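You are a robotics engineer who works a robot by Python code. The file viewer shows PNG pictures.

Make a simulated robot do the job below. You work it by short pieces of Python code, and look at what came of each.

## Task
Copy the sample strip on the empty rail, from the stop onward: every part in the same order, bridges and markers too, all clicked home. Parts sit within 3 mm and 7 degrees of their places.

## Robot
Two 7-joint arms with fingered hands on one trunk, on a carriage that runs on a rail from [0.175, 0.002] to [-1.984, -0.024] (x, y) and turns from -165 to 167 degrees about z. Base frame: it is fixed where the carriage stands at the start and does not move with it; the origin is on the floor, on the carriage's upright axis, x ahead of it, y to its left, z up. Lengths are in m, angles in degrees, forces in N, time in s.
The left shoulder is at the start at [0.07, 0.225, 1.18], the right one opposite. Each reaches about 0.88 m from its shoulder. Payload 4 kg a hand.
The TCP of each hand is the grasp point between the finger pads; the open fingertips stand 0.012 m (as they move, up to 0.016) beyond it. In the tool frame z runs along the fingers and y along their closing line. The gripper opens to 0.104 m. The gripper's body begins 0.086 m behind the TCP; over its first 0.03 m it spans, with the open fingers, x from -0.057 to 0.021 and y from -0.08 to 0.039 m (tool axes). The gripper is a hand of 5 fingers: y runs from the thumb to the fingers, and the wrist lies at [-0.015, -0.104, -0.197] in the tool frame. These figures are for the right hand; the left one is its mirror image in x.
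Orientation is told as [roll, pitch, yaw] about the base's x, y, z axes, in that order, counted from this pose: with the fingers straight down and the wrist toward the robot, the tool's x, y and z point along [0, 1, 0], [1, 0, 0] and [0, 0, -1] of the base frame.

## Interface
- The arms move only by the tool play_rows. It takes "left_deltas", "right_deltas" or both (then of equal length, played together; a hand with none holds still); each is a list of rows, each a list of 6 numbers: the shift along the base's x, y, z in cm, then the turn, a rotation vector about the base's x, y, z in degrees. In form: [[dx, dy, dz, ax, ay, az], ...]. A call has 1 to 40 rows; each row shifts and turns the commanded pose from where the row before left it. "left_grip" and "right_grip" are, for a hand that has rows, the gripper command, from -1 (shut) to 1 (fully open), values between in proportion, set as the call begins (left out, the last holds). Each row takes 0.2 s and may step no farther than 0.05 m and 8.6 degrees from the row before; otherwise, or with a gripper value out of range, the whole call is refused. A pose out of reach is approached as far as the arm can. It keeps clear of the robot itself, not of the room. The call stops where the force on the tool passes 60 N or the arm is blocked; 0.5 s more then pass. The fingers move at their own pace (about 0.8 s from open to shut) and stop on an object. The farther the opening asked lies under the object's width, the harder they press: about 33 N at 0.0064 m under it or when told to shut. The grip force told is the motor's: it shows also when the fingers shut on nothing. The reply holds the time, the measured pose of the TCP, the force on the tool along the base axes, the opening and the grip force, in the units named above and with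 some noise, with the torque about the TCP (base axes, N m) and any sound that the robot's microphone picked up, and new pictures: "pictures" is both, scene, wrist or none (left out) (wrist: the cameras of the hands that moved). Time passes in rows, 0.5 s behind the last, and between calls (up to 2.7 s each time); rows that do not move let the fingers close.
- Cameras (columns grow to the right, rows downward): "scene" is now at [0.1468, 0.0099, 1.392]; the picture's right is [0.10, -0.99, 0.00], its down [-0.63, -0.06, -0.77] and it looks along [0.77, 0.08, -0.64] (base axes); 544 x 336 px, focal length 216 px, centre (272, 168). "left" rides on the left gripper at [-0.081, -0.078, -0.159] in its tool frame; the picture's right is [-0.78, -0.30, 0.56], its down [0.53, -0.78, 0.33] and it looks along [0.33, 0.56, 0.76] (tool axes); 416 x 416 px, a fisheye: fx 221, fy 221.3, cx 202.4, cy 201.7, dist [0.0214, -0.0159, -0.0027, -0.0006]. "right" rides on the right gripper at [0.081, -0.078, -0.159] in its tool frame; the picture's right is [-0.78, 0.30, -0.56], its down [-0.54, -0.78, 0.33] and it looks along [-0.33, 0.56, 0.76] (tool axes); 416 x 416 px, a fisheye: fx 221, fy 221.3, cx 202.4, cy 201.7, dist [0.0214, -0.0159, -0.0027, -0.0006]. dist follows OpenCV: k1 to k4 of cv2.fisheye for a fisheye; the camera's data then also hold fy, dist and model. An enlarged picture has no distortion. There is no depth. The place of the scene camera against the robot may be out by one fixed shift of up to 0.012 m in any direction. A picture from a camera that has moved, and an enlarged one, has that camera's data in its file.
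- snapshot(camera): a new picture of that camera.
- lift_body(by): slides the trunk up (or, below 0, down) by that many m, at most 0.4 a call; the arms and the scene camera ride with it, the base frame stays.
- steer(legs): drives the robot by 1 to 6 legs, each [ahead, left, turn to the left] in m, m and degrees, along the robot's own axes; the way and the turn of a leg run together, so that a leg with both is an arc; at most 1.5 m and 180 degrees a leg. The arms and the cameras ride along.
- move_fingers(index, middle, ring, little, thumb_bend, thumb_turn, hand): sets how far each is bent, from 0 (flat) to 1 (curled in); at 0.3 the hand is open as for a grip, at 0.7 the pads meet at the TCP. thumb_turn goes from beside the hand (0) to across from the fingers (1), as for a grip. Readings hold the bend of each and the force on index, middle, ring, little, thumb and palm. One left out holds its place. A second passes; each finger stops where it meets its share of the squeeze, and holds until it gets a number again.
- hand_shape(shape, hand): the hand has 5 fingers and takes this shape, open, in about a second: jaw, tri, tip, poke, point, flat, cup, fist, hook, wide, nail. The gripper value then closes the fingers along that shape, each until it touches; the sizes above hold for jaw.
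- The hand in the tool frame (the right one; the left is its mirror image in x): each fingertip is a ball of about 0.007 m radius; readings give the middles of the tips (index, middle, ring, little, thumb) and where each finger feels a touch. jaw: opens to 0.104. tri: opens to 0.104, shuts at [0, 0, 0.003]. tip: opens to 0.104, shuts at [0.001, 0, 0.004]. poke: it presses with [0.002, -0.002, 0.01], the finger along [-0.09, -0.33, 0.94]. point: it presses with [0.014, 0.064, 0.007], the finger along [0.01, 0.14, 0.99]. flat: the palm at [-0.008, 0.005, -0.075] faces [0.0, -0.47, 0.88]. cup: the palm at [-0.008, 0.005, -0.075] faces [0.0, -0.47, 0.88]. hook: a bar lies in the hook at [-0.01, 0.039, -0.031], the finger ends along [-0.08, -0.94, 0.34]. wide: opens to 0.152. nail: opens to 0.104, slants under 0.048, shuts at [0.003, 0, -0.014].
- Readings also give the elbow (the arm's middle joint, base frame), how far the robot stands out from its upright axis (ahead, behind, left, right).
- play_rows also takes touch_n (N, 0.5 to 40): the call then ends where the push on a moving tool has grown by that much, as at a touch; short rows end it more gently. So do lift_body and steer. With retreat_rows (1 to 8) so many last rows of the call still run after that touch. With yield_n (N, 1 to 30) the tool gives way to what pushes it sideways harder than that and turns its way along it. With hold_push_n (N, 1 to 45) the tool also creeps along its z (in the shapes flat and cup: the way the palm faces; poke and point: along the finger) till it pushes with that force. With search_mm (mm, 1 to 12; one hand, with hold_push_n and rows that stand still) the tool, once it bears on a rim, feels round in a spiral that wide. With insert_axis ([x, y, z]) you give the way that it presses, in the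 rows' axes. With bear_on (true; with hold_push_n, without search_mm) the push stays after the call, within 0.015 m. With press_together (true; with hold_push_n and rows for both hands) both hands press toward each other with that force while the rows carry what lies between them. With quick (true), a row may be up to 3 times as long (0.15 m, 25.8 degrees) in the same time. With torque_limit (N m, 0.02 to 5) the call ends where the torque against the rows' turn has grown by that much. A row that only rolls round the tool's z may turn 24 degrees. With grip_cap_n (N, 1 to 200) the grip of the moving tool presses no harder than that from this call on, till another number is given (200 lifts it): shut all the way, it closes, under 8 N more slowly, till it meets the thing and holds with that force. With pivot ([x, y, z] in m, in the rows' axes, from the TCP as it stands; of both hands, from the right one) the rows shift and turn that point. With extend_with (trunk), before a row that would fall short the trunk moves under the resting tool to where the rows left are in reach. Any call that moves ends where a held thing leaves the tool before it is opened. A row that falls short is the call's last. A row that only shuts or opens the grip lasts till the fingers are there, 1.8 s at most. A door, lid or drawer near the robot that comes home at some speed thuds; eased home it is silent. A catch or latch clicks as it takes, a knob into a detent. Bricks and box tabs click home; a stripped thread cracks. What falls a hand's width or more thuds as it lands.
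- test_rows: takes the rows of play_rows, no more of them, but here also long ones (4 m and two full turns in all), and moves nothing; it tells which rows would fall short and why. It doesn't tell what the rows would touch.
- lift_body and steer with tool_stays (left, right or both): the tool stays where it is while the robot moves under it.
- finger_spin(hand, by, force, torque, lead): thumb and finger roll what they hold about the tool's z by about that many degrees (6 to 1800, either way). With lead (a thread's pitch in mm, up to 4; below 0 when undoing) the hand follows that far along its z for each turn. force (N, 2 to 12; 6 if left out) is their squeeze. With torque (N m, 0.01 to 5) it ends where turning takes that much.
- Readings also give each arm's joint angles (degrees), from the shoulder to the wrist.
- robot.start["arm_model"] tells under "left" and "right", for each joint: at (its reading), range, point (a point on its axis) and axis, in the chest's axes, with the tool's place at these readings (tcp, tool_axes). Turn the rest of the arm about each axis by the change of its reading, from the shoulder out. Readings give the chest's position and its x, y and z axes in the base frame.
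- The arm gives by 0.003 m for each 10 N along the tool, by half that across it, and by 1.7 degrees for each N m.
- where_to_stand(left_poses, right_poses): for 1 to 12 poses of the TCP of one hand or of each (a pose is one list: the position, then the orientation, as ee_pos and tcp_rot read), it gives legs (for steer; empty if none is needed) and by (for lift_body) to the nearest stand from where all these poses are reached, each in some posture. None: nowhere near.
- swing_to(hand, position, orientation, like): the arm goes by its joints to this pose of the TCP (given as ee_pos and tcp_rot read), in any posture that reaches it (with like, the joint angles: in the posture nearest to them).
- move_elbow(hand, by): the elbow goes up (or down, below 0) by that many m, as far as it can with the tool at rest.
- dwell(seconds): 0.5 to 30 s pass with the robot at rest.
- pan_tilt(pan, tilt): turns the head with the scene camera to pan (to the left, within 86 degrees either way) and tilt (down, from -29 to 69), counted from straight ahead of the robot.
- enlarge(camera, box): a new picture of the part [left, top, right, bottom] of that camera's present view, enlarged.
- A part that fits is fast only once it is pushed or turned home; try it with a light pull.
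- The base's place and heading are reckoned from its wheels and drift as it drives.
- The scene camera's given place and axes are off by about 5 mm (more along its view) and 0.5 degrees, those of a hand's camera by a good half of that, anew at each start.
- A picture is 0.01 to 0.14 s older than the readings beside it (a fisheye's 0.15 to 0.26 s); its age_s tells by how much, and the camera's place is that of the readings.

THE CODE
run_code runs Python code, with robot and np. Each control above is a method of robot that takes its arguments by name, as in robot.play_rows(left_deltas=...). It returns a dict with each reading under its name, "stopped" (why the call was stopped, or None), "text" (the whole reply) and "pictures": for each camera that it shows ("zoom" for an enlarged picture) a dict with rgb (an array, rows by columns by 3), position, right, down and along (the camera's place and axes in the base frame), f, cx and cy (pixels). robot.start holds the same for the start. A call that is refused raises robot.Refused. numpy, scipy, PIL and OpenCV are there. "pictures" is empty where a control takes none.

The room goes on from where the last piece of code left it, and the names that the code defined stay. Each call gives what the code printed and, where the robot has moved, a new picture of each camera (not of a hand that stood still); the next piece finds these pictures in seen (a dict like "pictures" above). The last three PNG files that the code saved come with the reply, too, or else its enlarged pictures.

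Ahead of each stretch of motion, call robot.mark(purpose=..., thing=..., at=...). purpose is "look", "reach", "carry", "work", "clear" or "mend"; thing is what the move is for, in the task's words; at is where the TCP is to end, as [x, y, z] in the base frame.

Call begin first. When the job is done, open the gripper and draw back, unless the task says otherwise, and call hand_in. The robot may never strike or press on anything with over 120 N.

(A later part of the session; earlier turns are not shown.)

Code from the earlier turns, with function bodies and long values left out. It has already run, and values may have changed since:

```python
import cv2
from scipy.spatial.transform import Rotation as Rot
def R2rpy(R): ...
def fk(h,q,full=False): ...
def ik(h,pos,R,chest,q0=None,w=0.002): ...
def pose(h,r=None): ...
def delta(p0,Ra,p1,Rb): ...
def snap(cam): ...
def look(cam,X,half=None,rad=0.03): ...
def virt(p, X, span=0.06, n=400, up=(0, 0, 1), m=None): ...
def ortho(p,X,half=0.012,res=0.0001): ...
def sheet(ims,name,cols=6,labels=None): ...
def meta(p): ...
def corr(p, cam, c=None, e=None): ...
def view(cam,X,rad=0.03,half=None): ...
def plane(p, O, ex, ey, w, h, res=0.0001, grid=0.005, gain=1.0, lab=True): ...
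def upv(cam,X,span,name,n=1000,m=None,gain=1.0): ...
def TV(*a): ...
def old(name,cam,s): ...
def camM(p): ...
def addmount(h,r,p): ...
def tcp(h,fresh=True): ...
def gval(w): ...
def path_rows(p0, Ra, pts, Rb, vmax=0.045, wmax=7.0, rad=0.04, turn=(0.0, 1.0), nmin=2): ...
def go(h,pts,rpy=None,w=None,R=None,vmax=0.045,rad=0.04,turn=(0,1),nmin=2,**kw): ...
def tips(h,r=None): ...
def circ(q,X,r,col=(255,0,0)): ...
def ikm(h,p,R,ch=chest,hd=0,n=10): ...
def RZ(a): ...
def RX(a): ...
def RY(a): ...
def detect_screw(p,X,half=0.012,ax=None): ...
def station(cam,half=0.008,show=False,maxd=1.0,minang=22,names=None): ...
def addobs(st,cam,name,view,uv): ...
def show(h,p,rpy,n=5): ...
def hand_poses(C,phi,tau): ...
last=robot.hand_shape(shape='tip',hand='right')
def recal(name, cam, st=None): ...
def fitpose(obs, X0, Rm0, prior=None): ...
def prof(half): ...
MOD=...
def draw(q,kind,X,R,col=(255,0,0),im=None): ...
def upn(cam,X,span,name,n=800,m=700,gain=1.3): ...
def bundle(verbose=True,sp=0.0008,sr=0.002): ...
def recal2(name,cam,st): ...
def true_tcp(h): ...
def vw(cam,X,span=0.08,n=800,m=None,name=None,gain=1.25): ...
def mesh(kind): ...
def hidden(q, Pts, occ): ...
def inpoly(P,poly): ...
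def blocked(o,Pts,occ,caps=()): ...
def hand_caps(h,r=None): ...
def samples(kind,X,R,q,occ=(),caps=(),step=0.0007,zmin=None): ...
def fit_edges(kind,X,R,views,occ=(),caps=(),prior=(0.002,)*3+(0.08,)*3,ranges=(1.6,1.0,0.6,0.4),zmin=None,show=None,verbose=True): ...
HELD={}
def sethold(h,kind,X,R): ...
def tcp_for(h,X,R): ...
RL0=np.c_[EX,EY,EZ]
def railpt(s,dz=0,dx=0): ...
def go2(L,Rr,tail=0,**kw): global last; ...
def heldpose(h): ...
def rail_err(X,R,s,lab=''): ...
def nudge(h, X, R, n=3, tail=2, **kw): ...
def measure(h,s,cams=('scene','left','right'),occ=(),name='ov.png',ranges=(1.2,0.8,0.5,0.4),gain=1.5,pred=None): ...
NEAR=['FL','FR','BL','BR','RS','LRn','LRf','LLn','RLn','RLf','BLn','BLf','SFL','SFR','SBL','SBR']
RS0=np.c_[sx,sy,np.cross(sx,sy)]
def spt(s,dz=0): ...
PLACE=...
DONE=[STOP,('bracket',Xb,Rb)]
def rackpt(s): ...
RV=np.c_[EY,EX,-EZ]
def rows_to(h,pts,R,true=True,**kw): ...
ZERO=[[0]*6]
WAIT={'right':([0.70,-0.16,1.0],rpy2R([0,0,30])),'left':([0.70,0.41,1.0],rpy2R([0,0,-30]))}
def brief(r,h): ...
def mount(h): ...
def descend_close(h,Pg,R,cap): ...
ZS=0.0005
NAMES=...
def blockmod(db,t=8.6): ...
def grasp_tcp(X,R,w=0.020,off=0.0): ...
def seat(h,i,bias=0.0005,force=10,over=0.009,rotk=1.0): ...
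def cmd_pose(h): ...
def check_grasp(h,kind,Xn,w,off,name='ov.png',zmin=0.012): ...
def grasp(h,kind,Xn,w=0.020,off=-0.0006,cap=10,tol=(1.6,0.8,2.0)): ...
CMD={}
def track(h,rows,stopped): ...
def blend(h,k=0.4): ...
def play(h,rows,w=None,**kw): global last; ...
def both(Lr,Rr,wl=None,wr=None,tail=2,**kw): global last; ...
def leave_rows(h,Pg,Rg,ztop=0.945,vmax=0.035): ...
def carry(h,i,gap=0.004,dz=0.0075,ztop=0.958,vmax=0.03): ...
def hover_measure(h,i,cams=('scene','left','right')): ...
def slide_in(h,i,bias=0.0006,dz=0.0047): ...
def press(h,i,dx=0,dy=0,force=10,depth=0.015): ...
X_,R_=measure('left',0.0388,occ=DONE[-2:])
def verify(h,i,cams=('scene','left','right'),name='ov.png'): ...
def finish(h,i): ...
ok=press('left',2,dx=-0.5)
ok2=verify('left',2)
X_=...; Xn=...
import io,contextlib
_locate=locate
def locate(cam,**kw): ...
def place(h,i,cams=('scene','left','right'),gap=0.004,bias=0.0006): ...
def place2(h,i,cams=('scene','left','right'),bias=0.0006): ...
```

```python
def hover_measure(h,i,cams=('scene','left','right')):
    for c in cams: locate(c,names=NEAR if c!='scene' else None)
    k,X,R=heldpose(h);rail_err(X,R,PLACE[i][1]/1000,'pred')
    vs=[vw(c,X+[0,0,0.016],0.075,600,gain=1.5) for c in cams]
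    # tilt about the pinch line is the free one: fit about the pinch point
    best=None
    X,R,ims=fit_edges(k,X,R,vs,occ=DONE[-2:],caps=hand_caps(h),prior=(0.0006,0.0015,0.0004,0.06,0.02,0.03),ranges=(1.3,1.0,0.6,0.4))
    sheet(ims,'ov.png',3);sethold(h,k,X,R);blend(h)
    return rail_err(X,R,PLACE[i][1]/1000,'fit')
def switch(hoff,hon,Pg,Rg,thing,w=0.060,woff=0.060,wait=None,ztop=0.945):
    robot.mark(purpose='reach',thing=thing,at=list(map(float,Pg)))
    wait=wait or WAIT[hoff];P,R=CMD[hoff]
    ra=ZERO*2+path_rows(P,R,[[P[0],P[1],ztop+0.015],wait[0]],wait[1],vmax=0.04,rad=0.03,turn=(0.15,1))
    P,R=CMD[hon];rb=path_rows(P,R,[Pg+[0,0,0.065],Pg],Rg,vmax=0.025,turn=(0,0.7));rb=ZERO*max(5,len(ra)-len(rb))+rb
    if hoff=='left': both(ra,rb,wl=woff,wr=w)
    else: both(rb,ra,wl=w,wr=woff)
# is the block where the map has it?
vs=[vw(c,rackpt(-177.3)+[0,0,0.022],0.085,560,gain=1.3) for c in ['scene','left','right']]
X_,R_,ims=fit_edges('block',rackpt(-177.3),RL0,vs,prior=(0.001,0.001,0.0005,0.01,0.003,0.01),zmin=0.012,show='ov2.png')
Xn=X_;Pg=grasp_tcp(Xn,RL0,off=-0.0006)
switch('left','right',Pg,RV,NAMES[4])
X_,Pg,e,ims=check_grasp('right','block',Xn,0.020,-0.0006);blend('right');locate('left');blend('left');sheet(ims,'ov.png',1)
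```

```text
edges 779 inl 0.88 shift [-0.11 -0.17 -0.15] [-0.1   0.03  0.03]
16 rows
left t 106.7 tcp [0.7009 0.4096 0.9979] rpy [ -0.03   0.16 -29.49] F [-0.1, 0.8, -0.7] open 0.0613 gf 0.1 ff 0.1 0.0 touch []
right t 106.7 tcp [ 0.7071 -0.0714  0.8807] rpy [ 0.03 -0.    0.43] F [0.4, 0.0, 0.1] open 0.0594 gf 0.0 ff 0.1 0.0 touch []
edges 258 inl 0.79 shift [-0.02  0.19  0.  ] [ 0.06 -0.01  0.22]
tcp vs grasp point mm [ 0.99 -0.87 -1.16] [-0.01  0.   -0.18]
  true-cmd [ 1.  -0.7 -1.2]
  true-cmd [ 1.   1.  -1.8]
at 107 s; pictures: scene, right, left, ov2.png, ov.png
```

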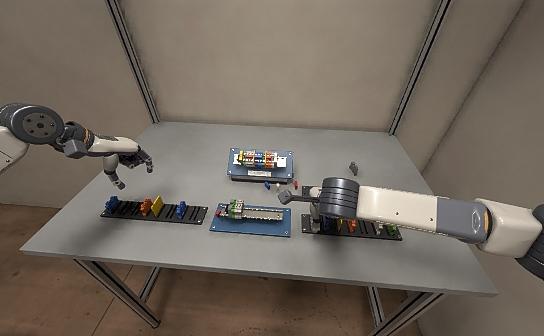

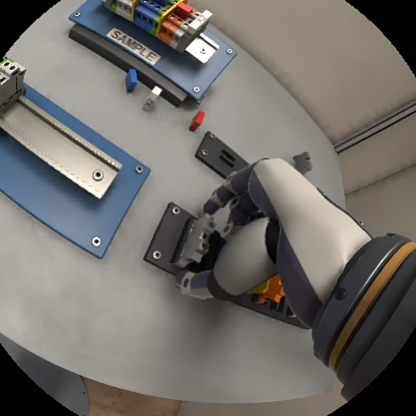

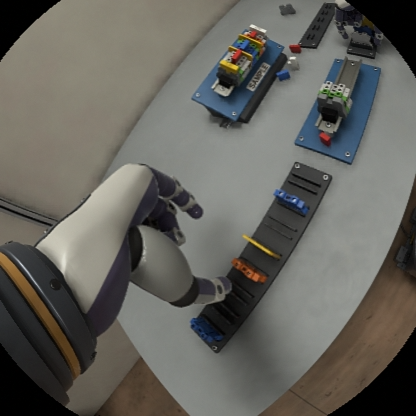

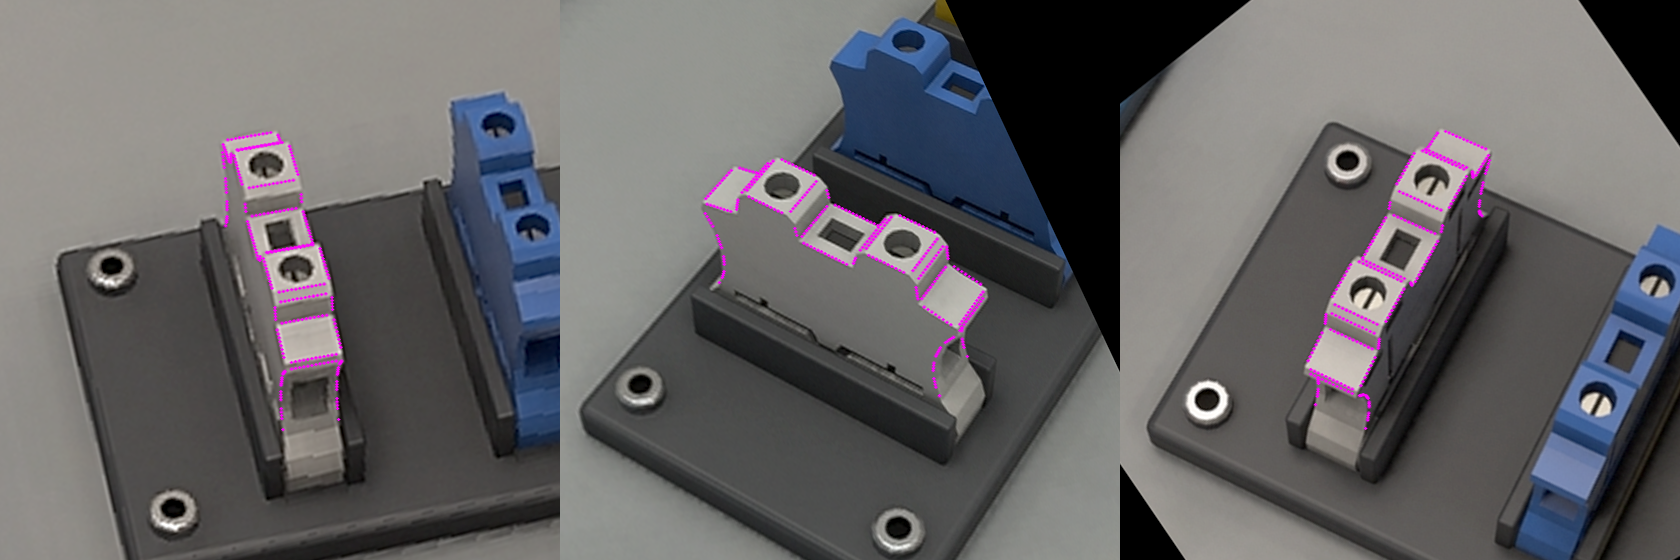

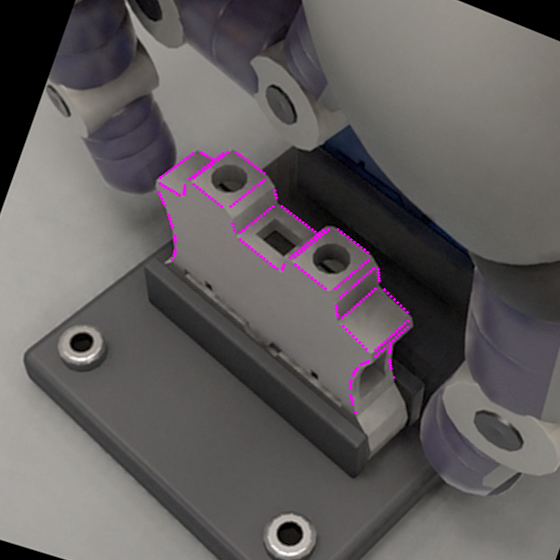

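```python
def place(h,i,cams=('scene','left','right'),gap=0.004,bias=0.0006):
    kind,s=PLACE[i];s/=1000
    carry(h,i,gap=gap,ztop=0.958 if h=='left' else 0.944)
    d,a=hover_measure(h,i,cams)
    if abs(d[0])>4 or not -10<d[1]<0 or not 5<d[2]<12.5 or np.abs(a).max()>5: print('CHECK hover');return False
    return place2(h,i,cams,bias)
grasp('right','block',Xn,tol=(2.5,1.0,2.0))
res=place('right',4)
```

```text
edges 258 inl 0.79 shift [-0.01  0.2   0.  ] [ 0.07 -0.01  0.22]
tcp vs grasp point mm [ 0.99 -0.88 -1.16] [-0.01  0.   -0.18]
right t 108.6 tcp [ 0.7071 -0.0713  0.881 ] rpy [ 0.03 -0.02  0.46] F [0.1, 0.5, -0.5] open 0.0338 gf 10.0 ff 8.9 9.1 touch [[0.0002, 0.0195, 0.004], [0.0001, -0.0217, 0.003]]
edges 188 inl 0.88 shift [-0.9  -0.12 -0.02] [ 0.12  0.5  -0.79]
in hand [ 1.39 -1.88 22.94] [0.52 0.1  0.64]
right t 111.8 tcp [0.706  0.1238 0.9115] rpy [-0.07 -0.82  1.49] F [-0.4, 0.5, -0.2] open 0.0337 gf 9.9 ff 9.2 9.4 touch [[0.0016, 0.0191, 0.0042], [-0.0008, -0.0222, 0.0023]]
pred vs place: x 1.03 y -1.79 z 7.91 mm; rot [ 0.07 -0.38  0.23]
edges 458 inl 0.83 shift [-0.52  0.54 -0.01] [0.49 0.17 2.58]
in hand [ 1.94 -2.4  22.94] [ 0.69  0.6  -1.93]
  true-cmd [ 0.9  2.2 -0.1]
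fit vs place: x 0.50 y -1.26 z 7.89 mm; rot [ 0.55 -0.21  2.81]
right t 112.9 tcp [0.7073 0.1268 0.9089] rpy [-0.56 -0.47 -1.62] F [-0.7, 0.4, -1.2] open 0.0348 gf 10.4 ff 9.6 9.7 touch [[-0.0002, 0.0185, 0.0044], [0.0002, -0.0219, 0.0032]]
edges 439 inl 0.87 shift [ 0.18 -0.7   0.27] [-0.93 -0.61 -1.4 ]
fit vs place: x 0.34 y -1.71 z 5.13 mm; rot [-0.92 -0.42 -1.57]
 vs place: x 0.34 y -1.71 z 5.13 mm; rot [-0.92 -0.42 -1.57]
right t 115.6 tcp [0.7063 0.1287 0.9049] rpy [-0.61 -0.53 -1.61] F [0.5, -0.6, 2.1] open 0.0364 gf 9.7 ff 9.4 9.5 touch [[0.0006, 0.0192, 0.004], [-0.0007, -0.0221, 0.003]]
   >> heard: snap
   >> stopped in row 11 (right hand): the force on the tool changed by as much as was asked; the commanded pose now lies on the row's li
edges 387 inl 0.82 shift [-0.2  -0.37  0.23] [-0.71  0.28 -1.04]
fit vs place: x -0.20 y -0.37 z 0.93 mm; rot [-0.71  0.28 -1.04]
snap True seated True
at 116 s; pictures: scene, right, ov2.png, ov.png
```

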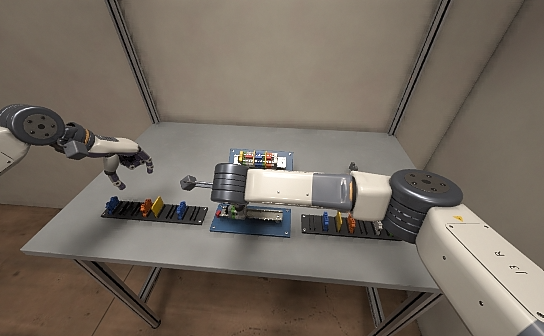

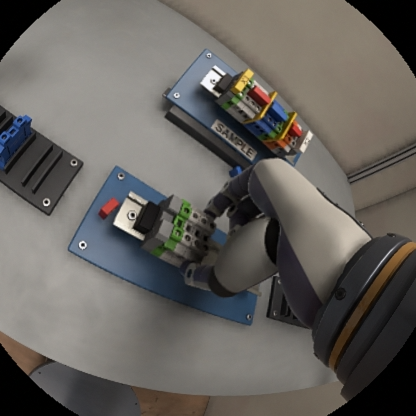

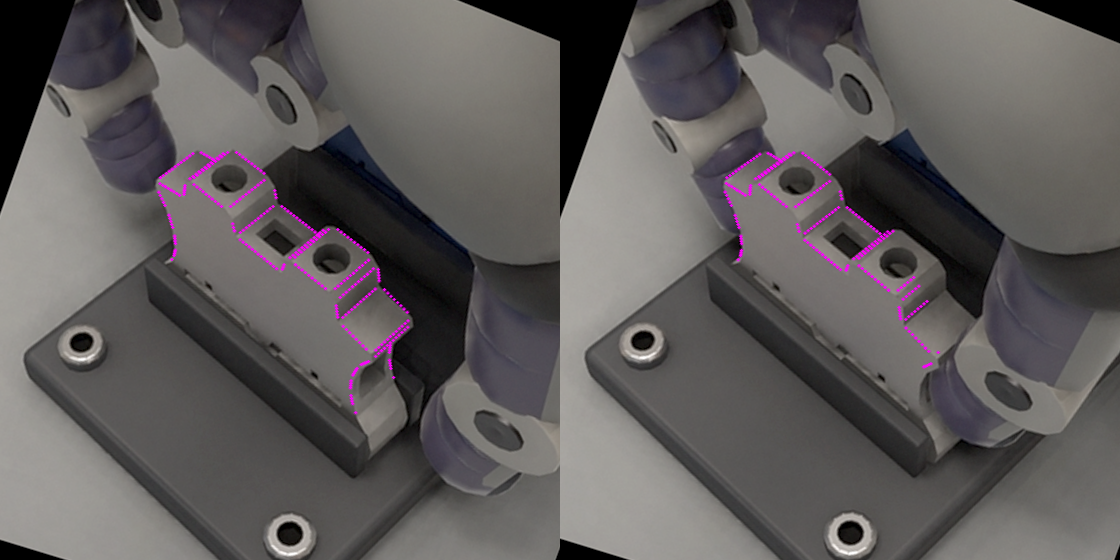

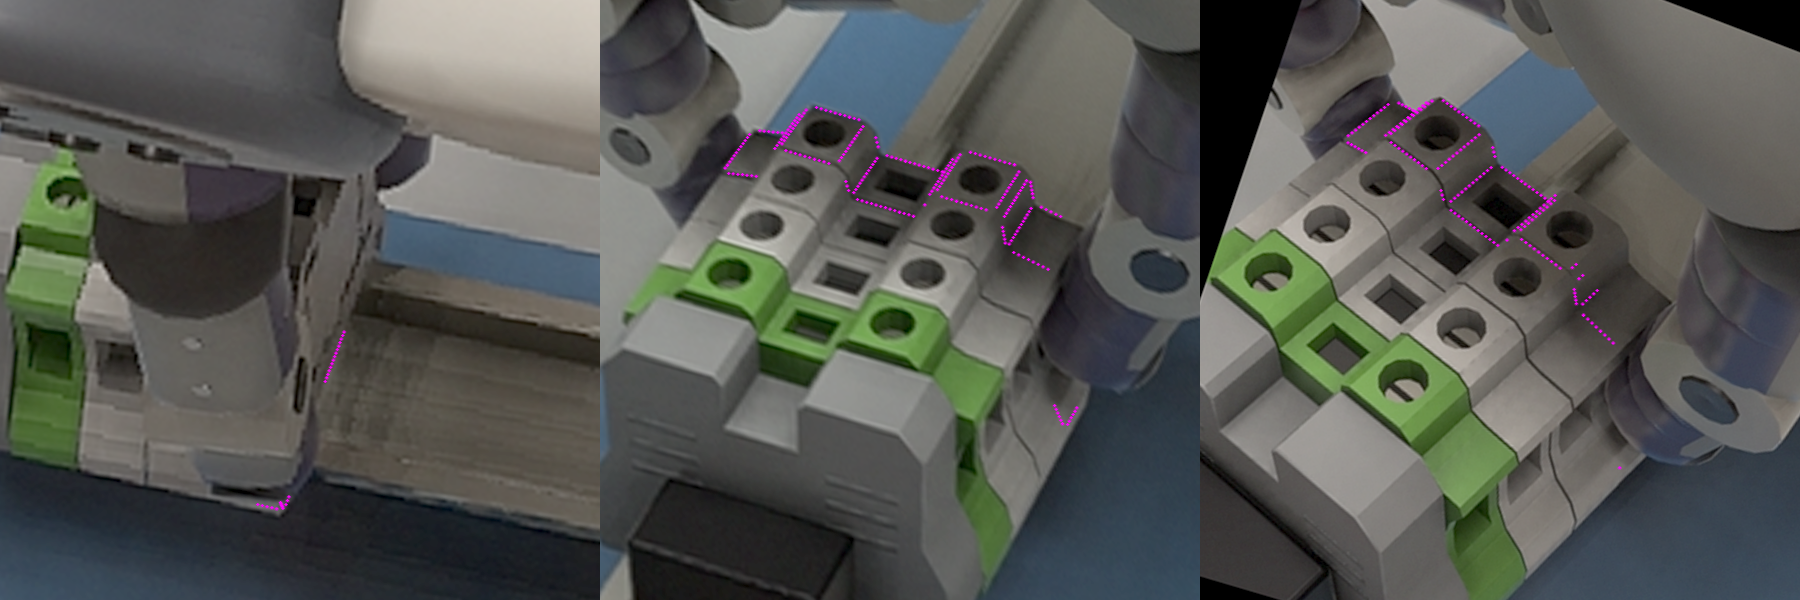

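```python
MOD['plate']=(prof([(20.6,45.2),(23.8,41.5),(23.8,4.5),(22.4,0.0),(19.1,0.0),(17.7,1.5),(17.7,4.3)]),3.2)
vs=[vw(c,rackpt(282.3)+[0,0,0.025],0.08,600,gain=1.3) for c in ['scene','left']]
X_,R_,ims=fit_edges('plate',rackpt(282.3),RL0,vs,prior=(0.001,0.001,0.001,0.02,0.003,0.01),zmin=0.012,show='ov.png')
out=[]
im=plane(vs[0],X_+R_@[0,-0.0016,0.026],R_[:,0],R_[:,2],0.056,0.046,res=0.00006,grid=0.002)
pr=np.array(MOD['plate'][0]);cv2.polylines(im,[np.round(np.c_[466.5+pr[:,0]/0.06,383.5-(pr[:,1]-26)/0.06]).astype(np.int32)],True,(255,0,0),1);sheet([im],'prof.png',1)
```

```text
edges 528 inl 0.91 shift [-0.01  0.28  0.08] [-0.06  0.    0.13]
at 116 s; pictures: ov.png, prof.png
```

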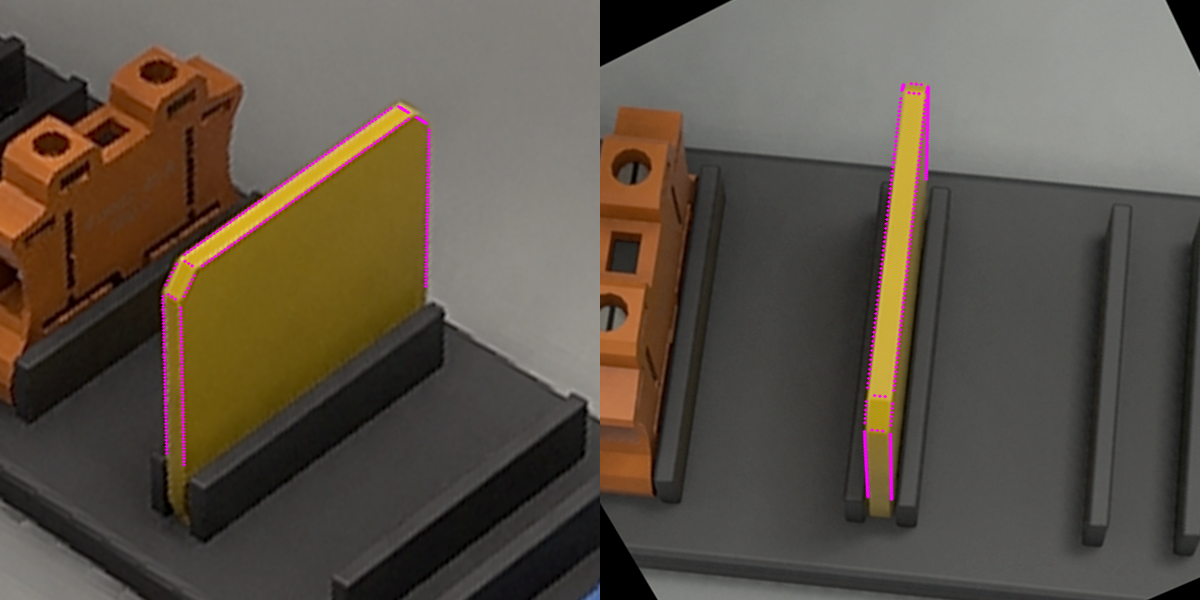

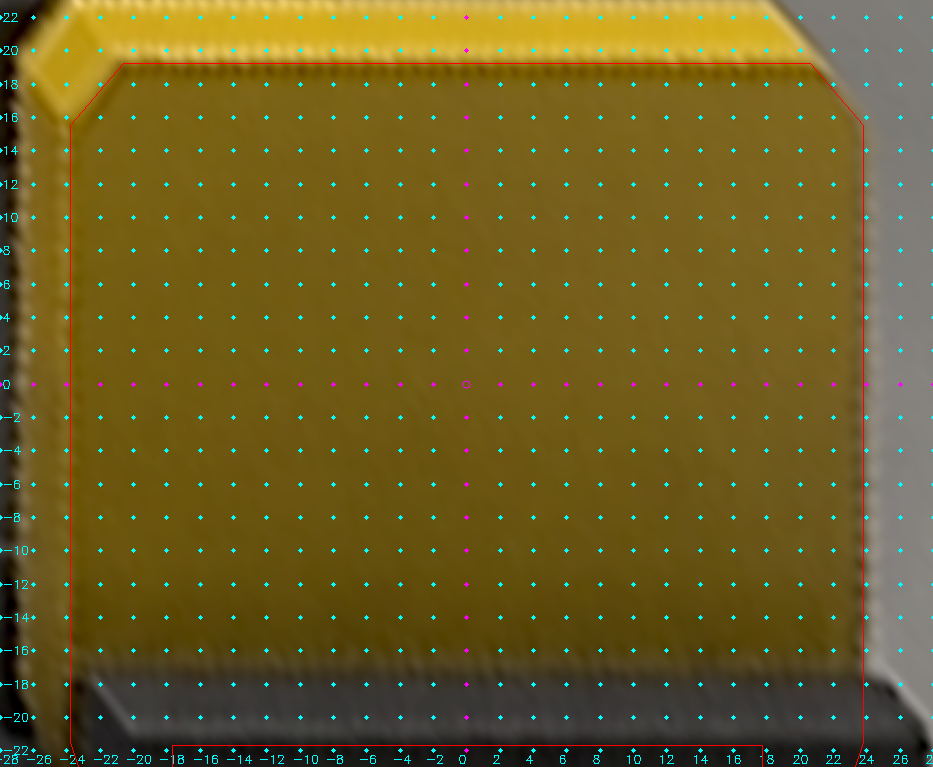

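```python
MOD['plate']=(MOD['plate'][0],3.0)
def place(h,i,cams=('scene','left','right'),gap=0.004,bias=0.0006):
    kind,s=PLACE[i];s/=1000
    carry(h,i,gap=gap,ztop=(0.943 if h=='left' else 0.921)+HELD[h][1][2])
    d,a=hover_measure(h,i,cams)
    if abs(d[0])>4 or not -10<d[1]<0 or not 5<d[2]<12.5 or np.abs(a).max()>5: print('CHECK hover');return False
    return place2(h,i,cams,bias)
def slide_in(h,i,bias=0.0006,dz=0.0047):
    kind,s=PLACE[i];s/=1000
    k,X,R=heldpose(h);Pt,Rt=true_tcp(h)
    rv=Rot.from_matrix(RL0@R.T).as_rotvec()*np.array([0.7,0.7,0.4]);Rn=Rot.from_rotvec(rv).as_matrix()@Rt
    d=(railpt(s+bias,ZS+dz)-Rn@HELD[h][1]-Pt)*100;rv=np.degrees(rv)
    rows=[[d[0]*a,d[1]*c,d[2]*a,*(rv*a)] for a,c in ((0.4,0.25),(0.45,0.35),(0.15,0.25),(0,0.15))]
    play(h,rows+ZERO)
Xn=X_;WP=0.033;Pg=grasp_tcp(Xn,RL0,w=WP)
switch('right','left',Pg,RV,NAMES[5],w=0.064)
X_,Pg,e,ims=check_grasp('left','plate',Xn,WP,0);blend('left');locate('right');blend('right');sheet(ims,'ov.png',1);print(last['left_fingertips'])
```

```text
16 rows
left t 119.8 tcp [0.7024 0.3885 0.8933] rpy [-0.02  0.02  1.14] F [0.0, 0.9, -0.2] open 0.0646 gf 0.1 ff 0.0 0.0 touch []
right t 119.8 tcp [ 0.7012 -0.16    1.0015] rpy [-0.04 -0.01 30.05] F [0.9, 0.3, 0.9] open 0.0605 gf 0.1 ff 0.0 0.1 touch []
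edges 264 inl 0.82 shift [-0.13 -0.08  0.03] [-0.01 -0.04 -0.17]
tcp vs grasp point mm [ 0.16  0.03 -1.88] [-0.05  0.    0.46]
  true-cmd [ 0.  -0.1 -1.9]
  true-cmd [ 0.6 -1.9 -0.4]
[[0.0005, 0.0394, 0.0043], [0.0077, -0.0037, -0.0467], [0.0247, -0.0067, -0.056], [0.0373, -0.0074, -0.0628], [-0.0002, -0.0392, 0.0028]]
at 120 s; pictures: scene, right, left, ov.png
```

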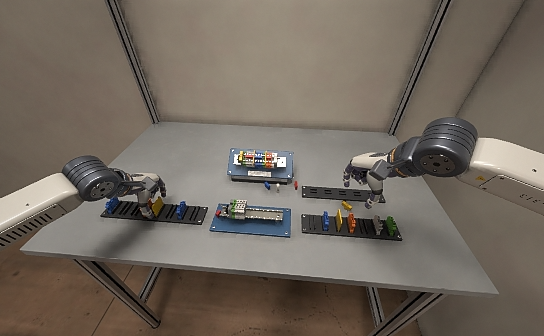

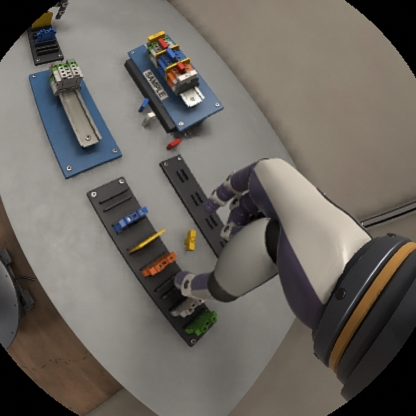

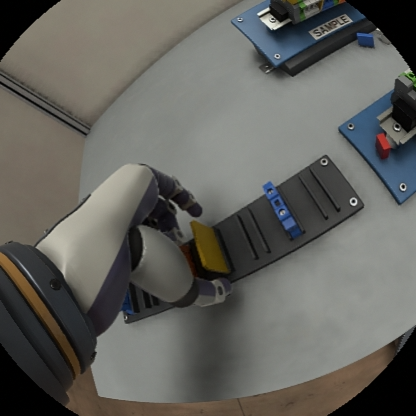

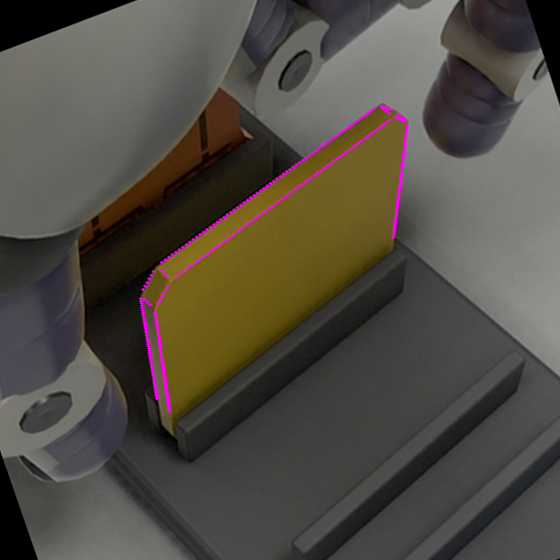

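```python
grasp('left','plate',Xn,w=WP,off=0,tol=(2.5,0.7,2.5))
print(last['left_fingertips'])
if 0.036<last['left_opening']<0.05:
    carry('left',5,gap=0.004,ztop=0.941+HELD['left'][1][2])
    d,a=hover_measure('left',5)
```

```text
edges 264 inl 0.83 shift [-0.12 -0.09  0.02] [-0.03 -0.04 -0.15]
tcp vs grasp point mm [ 0.15  0.04 -1.87] [-0.05  0.    0.46]
left t 121.7 tcp [0.7024 0.3888 0.8935] rpy [-0.01  0.01  1.12] F [0.4, -0.5, -0.5] open 0.041 gf 10.0 ff 9.5 9.5 touch [[-0.0007, 0.022, 0.0042], [0.0002, -0.0251, 0.0028]]
edges 150 inl 0.82 shift [-0.93  0.22 -0.01] [0.   0.1  0.27]
in hand [-0.12 -1.07 34.83] [0.1  0.03 0.17]
[[-0.0002, 0.0258, 0.0039], [0.0078, -0.0046, -0.055], [0.0254, -0.0082, -0.062], [0.0364, -0.0086, -0.0682], [-0.0001, -0.0311, 0.003]]
left t 125.7 tcp [0.7059 0.1185 0.9221] rpy [0.02 0.12 1.13] F [-0.4, 0.9, 0.3] open 0.0409 gf 10.5 ff 9.4 9.3 touch [[-0.0002, 0.0218, 0.0047], [0.0005, -0.0253, 0.0026]]
pred vs place: x 0.01 y -4.26 z 8.04 mm; rot [0.02 0.16 0.23]
edges 573 inl 0.79 shift [-0.75 -0.74 -0.17] [-0.83  0.03 -0.28]
in hand [-0.86 -1.82 35.  ] [ 0.13 -0.8   0.45]
  true-cmd [ 0.1 -0.3  0. ]
fit vs place: x -0.74 y -5.01 z 7.87 mm; rot [-0.81  0.19 -0.04]
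at 126 s; pictures: scene, left, ov2.png, ov.png
```

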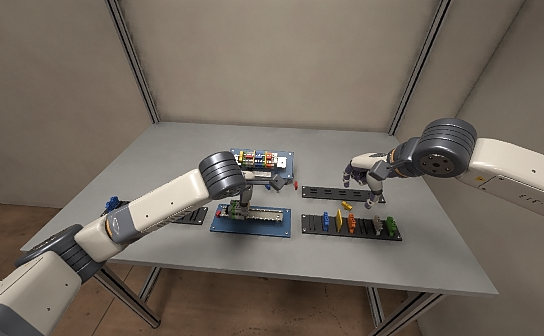

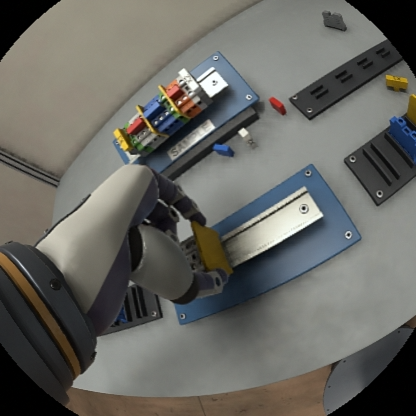

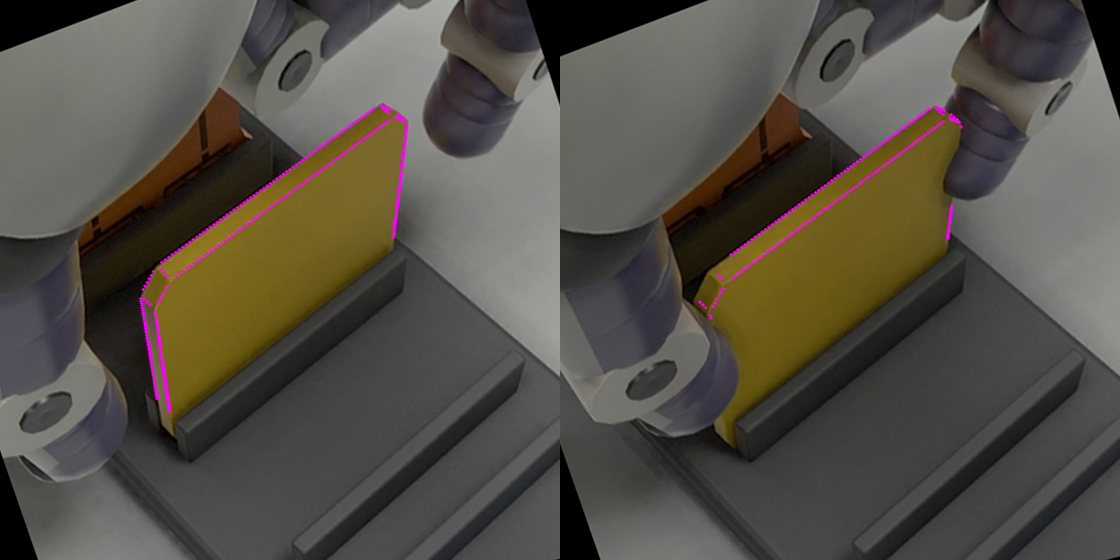

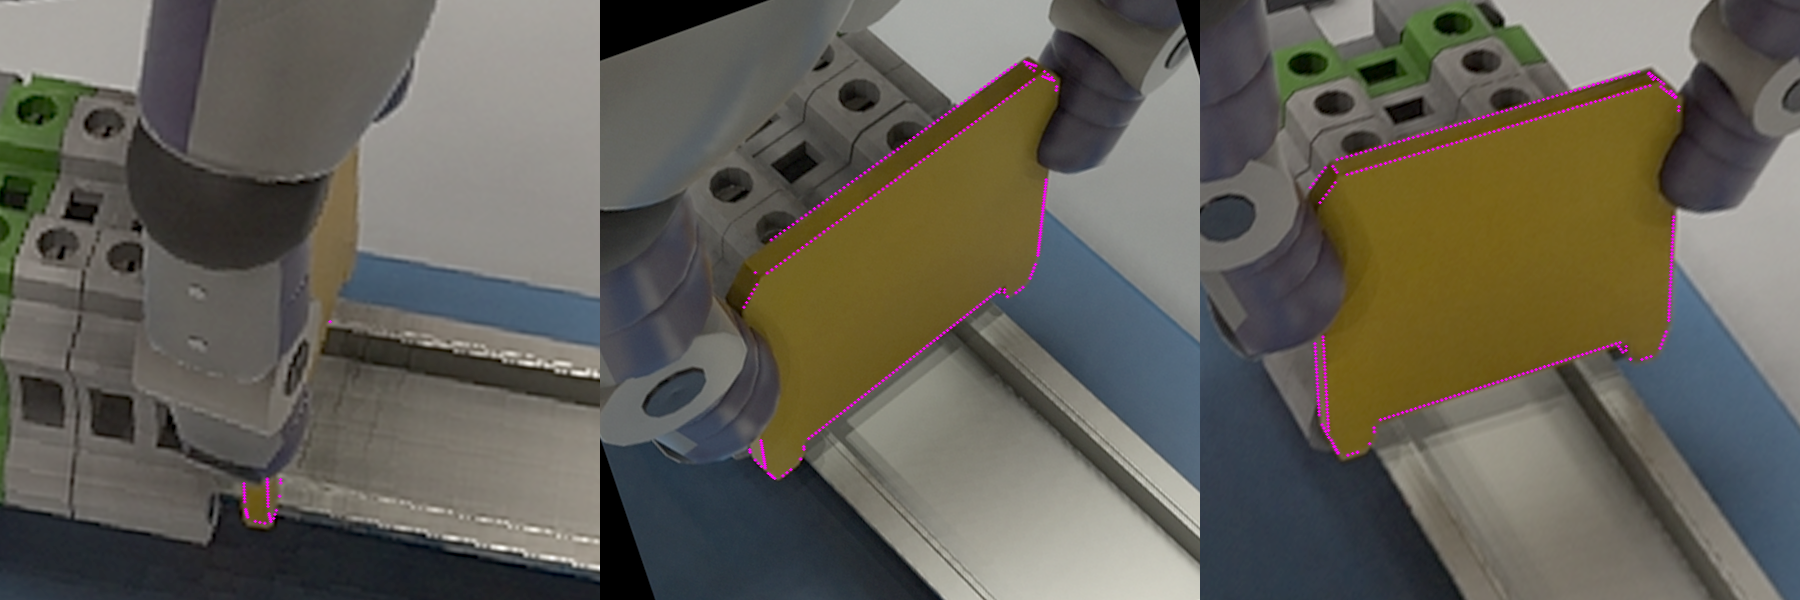

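```python
res=place2('left',5)
```

```text
left t 126.7 tcp [0.7054 0.1227 0.9196] rpy [0.38 0.14 1.09] F [0.4, -0.9, 0.2] open 0.0409 gf 10.4 ff 9.4 9.4 touch [[-0.0001, 0.0221, 0.0033], [-0.0004, -0.0247, 0.0025]]
edges 571 inl 0.78 shift [-0.23 -0.23  0.53] [0.04 0.37 0.18]
fit vs place: x -0.67 y -0.95 z 5.28 mm; rot [-0.32  0.65  0.12]
 vs place: x -0.67 y -0.95 z 5.28 mm; rot [-0.32  0.65  0.12]
left t 129.8 tcp [0.7074 0.1235 0.9088] rpy [ 0.45 -0.33  0.98] F [-1.6, -0.3, 9.5] open 0.0412 gf 10.2 ff 10.3 11.0 touch [[0.0005, 0.0214, 0.0041], [0.0001, -0.0257, 0.0024]]
   >> heard: snap
edges 535 inl 0.76 shift [-0.43 -0.59  0.87] [-0.67  0.72 -0.42]
fit vs place: x -0.43 y -0.59 z 1.57 mm; rot [-0.67  0.72 -0.42]
snap True seated False
at 130 s; pictures: scene, left, ov.png
```

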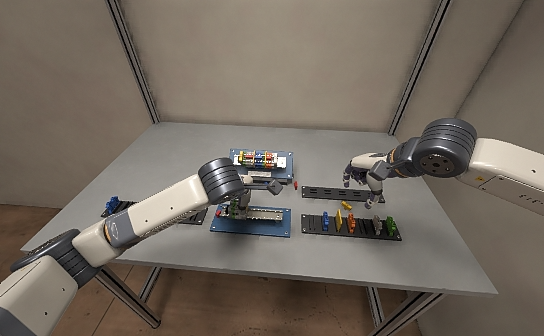

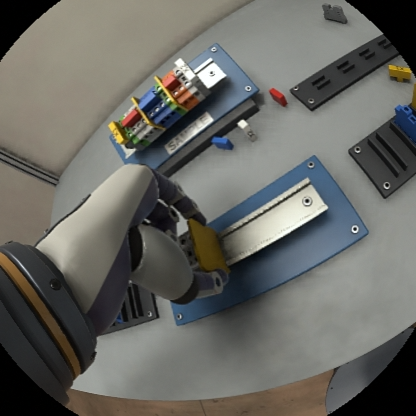

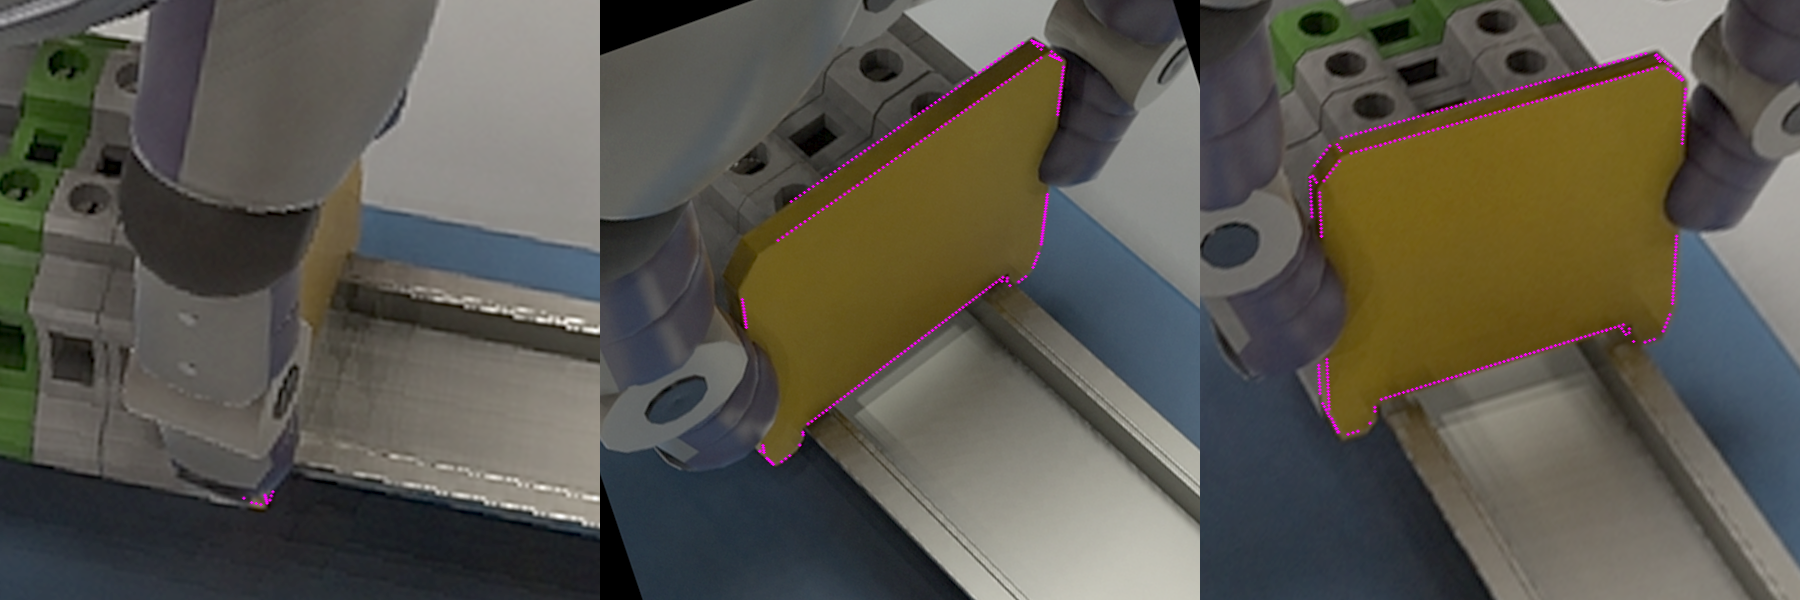

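```python
def sample_fit(kind,s,occ,cams=('scene','left','right'),zmin=None,name='ov2.png'):
    vs=[vw(c,spt(s,0.028),0.075,600,gain=1.2) for c in cams]
    X,R,ims=fit_edges(kind,spt(s,0.0007),RS0,vs,occ=occ,prior=(0.002,)*3+(0.002,)*3,ranges=(1.2,0.8,0.5),zmin=zmin,show=name)
    print('sample',kind,np.round(RS0.T@(X-spt(s))*1000,2))
sample_fit('plate',0.0151,[('block',spt(s/1000,ZS),RS0) for s in (30,21.2,9,0.2)],zmin=0.03)
vs=[vw(c,railpt(0.0151,0.028),0.075,600,gain=1.4) for c in ['scene','left','right']]
X_,R_,ims=fit_edges('plate',railpt(0.0151,0.0007),RL0,vs,occ=DONE[-2:],caps=hand_caps('left'),prior=(0.002,)*3+(0.002,)*3,ranges=(1.2,0.8,0.5),zmin=0.03,show='ov.png');rail_err(X_,R_,0.0151)
```

```text
edges 567 inl 0.89 shift [-0.06 -0.03  0.74] [0.02 0.01 0.02]
sample plate [-0.06 -0.03  1.44]
edges 319 inl 0.57 shift [-0.09 -0.3   1.21] [-0.01  0.04 -0.1 ]
 vs place: x -0.09 y -0.30 z 1.91 mm; rot [-0.01  0.04 -0.1 ]
at 130 s; pictures: ov2.png, ov.png
```

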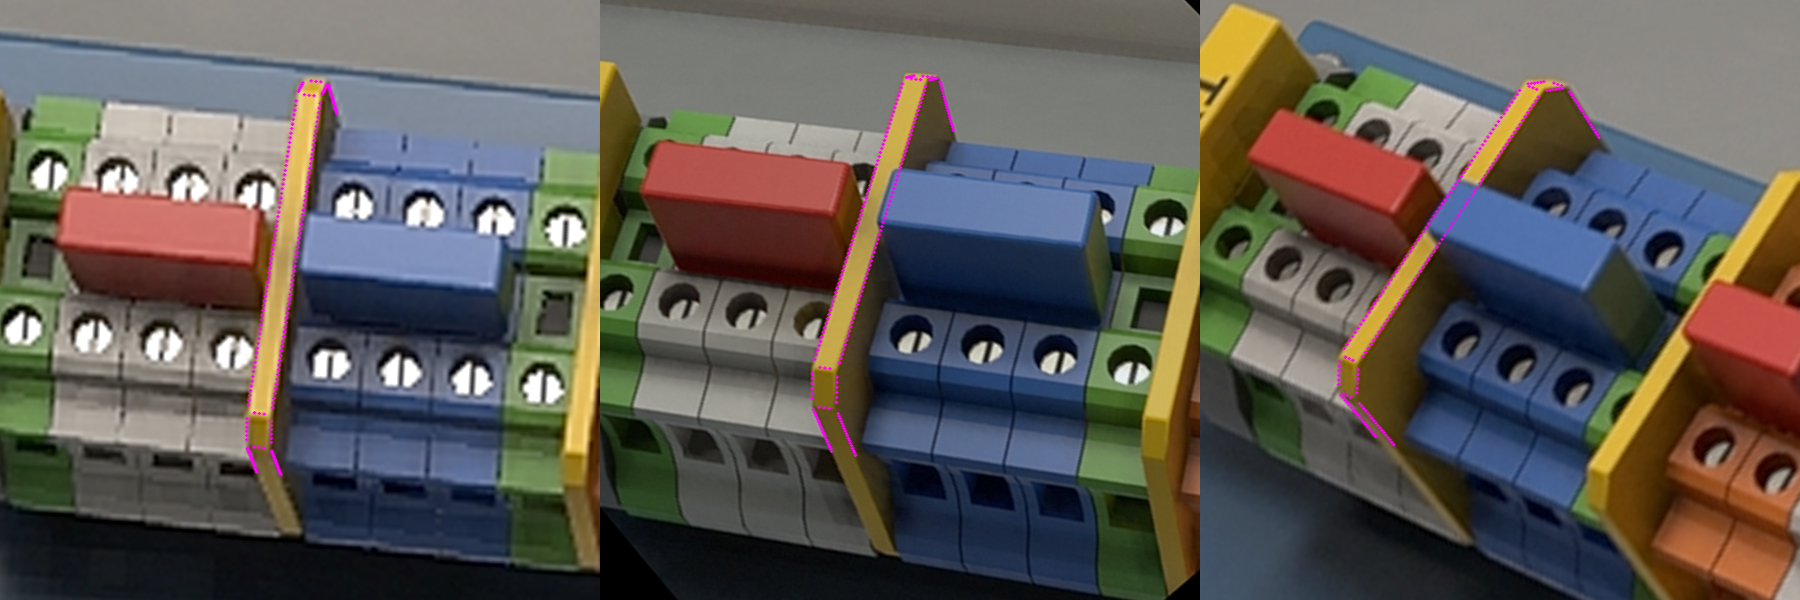

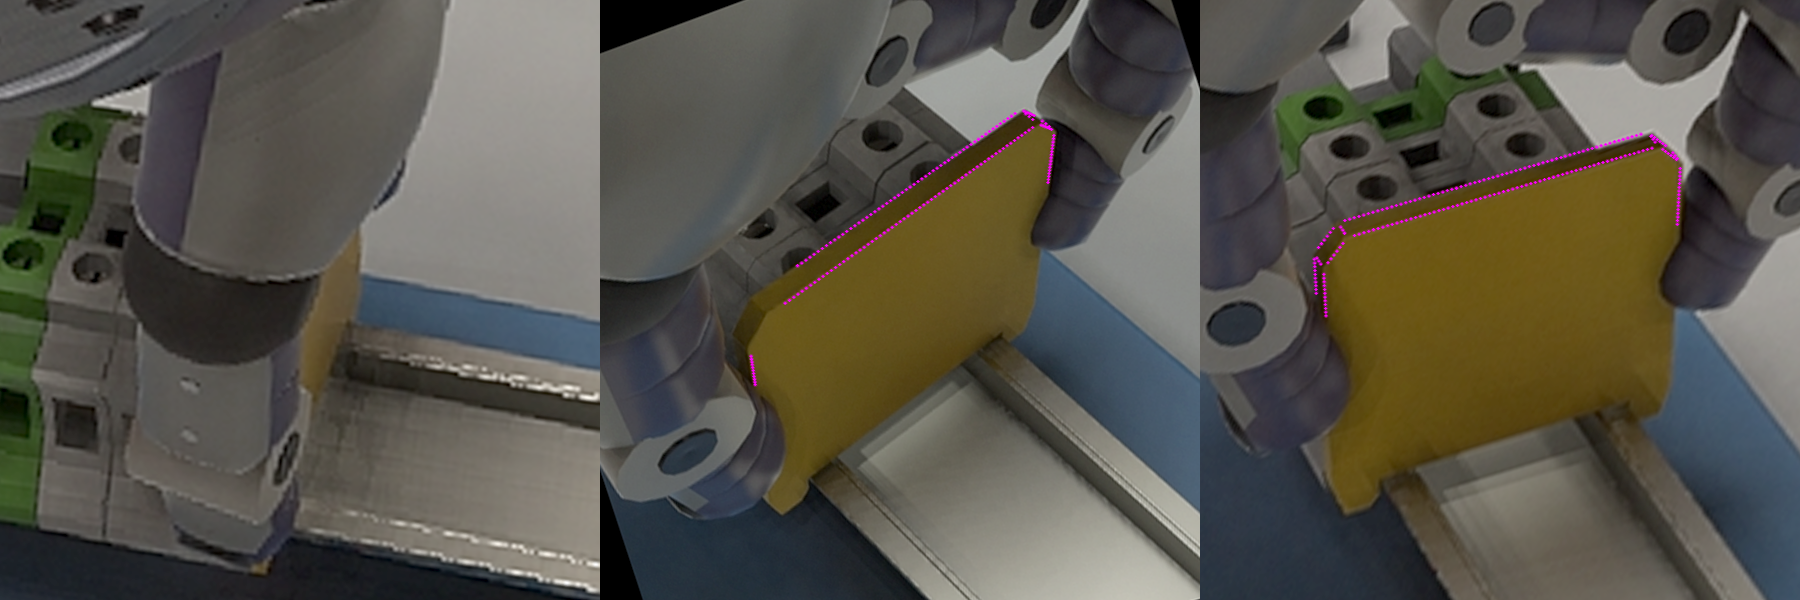

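```python
MOD['plate']=(prof([(20.6,45.9),(23.8,42.2),(23.8,4.5),(22.4,0.4),(19.1,0.4),(17.7,1.7),(17.7,4.5)]),3.0)
finish('left',5)
def fetch(h,i,s,w=0.020,off=-0.0006,wo=0.060,ztop=0.95,unload=0):
    Xn=rackpt(s);Pg=grasp_tcp(Xn,RL0,w=w,off=off)
    robot.mark(purpose='reach',thing=NAMES[i],at=list(map(float,Pg)))
    P,R=CMD[h]
    rows=[[0,0,unload*50,0,0,0]]*2+path_rows(P+[0,0,unload],R,[[P[0],P[1],ztop],[Pg[0],Pg[1],ztop],Pg],RV,vmax=0.035,rad=0.028,turn=(0.15,0.8))
    play(h,rows+ZERO*2,w=wo)
    X_,Pg,e,ims=check_grasp(h,PLACE[i][0],Xn,w,off);blend(h);sheet(ims,'ov2.png',1)
    return Xn
Xn=fetch('left',6,210.3,off=-0.002,wo=0.064,unload=0.002)
for c in ['scene','right']: locate(c,names=NEAR)
vs=[vw(c,railpt(0.0151,0.022),0.08,600,gain=1.3) for c in ['scene','left','right']]
X_,R_,ims=fit_edges('plate',railpt(0.0151,0.0007),RL0,vs,occ=DONE[-4:-1],ranges=(1.2,0.8,0.5),show='ov.png');rail_err(X_,R_,0.0151)
```

```text
left t 133.1 tcp [0.7006 0.315  0.8807] rpy [0.12 0.07 0.74] F [0.0, 1.0, 0.3] open 0.0647 gf 0.0 ff 0.1 0.0 touch []
edges 258 inl 0.72 shift [-0.14 -0.17 -0.07] [-0.16  0.04 -0.18]
tcp vs grasp point mm [-0.87  0.7  -1.56] [0.11 0.06 0.04]
  true-cmd [-1.   0.5 -1.6]
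edges 1006 inl 0.81 shift [-0.24 -0.24  0.1 ] [-0.19  0.1  -0.52]
 vs place: x -0.24 y -0.24 z 0.80 mm; rot [-0.19  0.1  -0.52]
at 133 s; pictures: scene, left, ov2.png, ov.png
```

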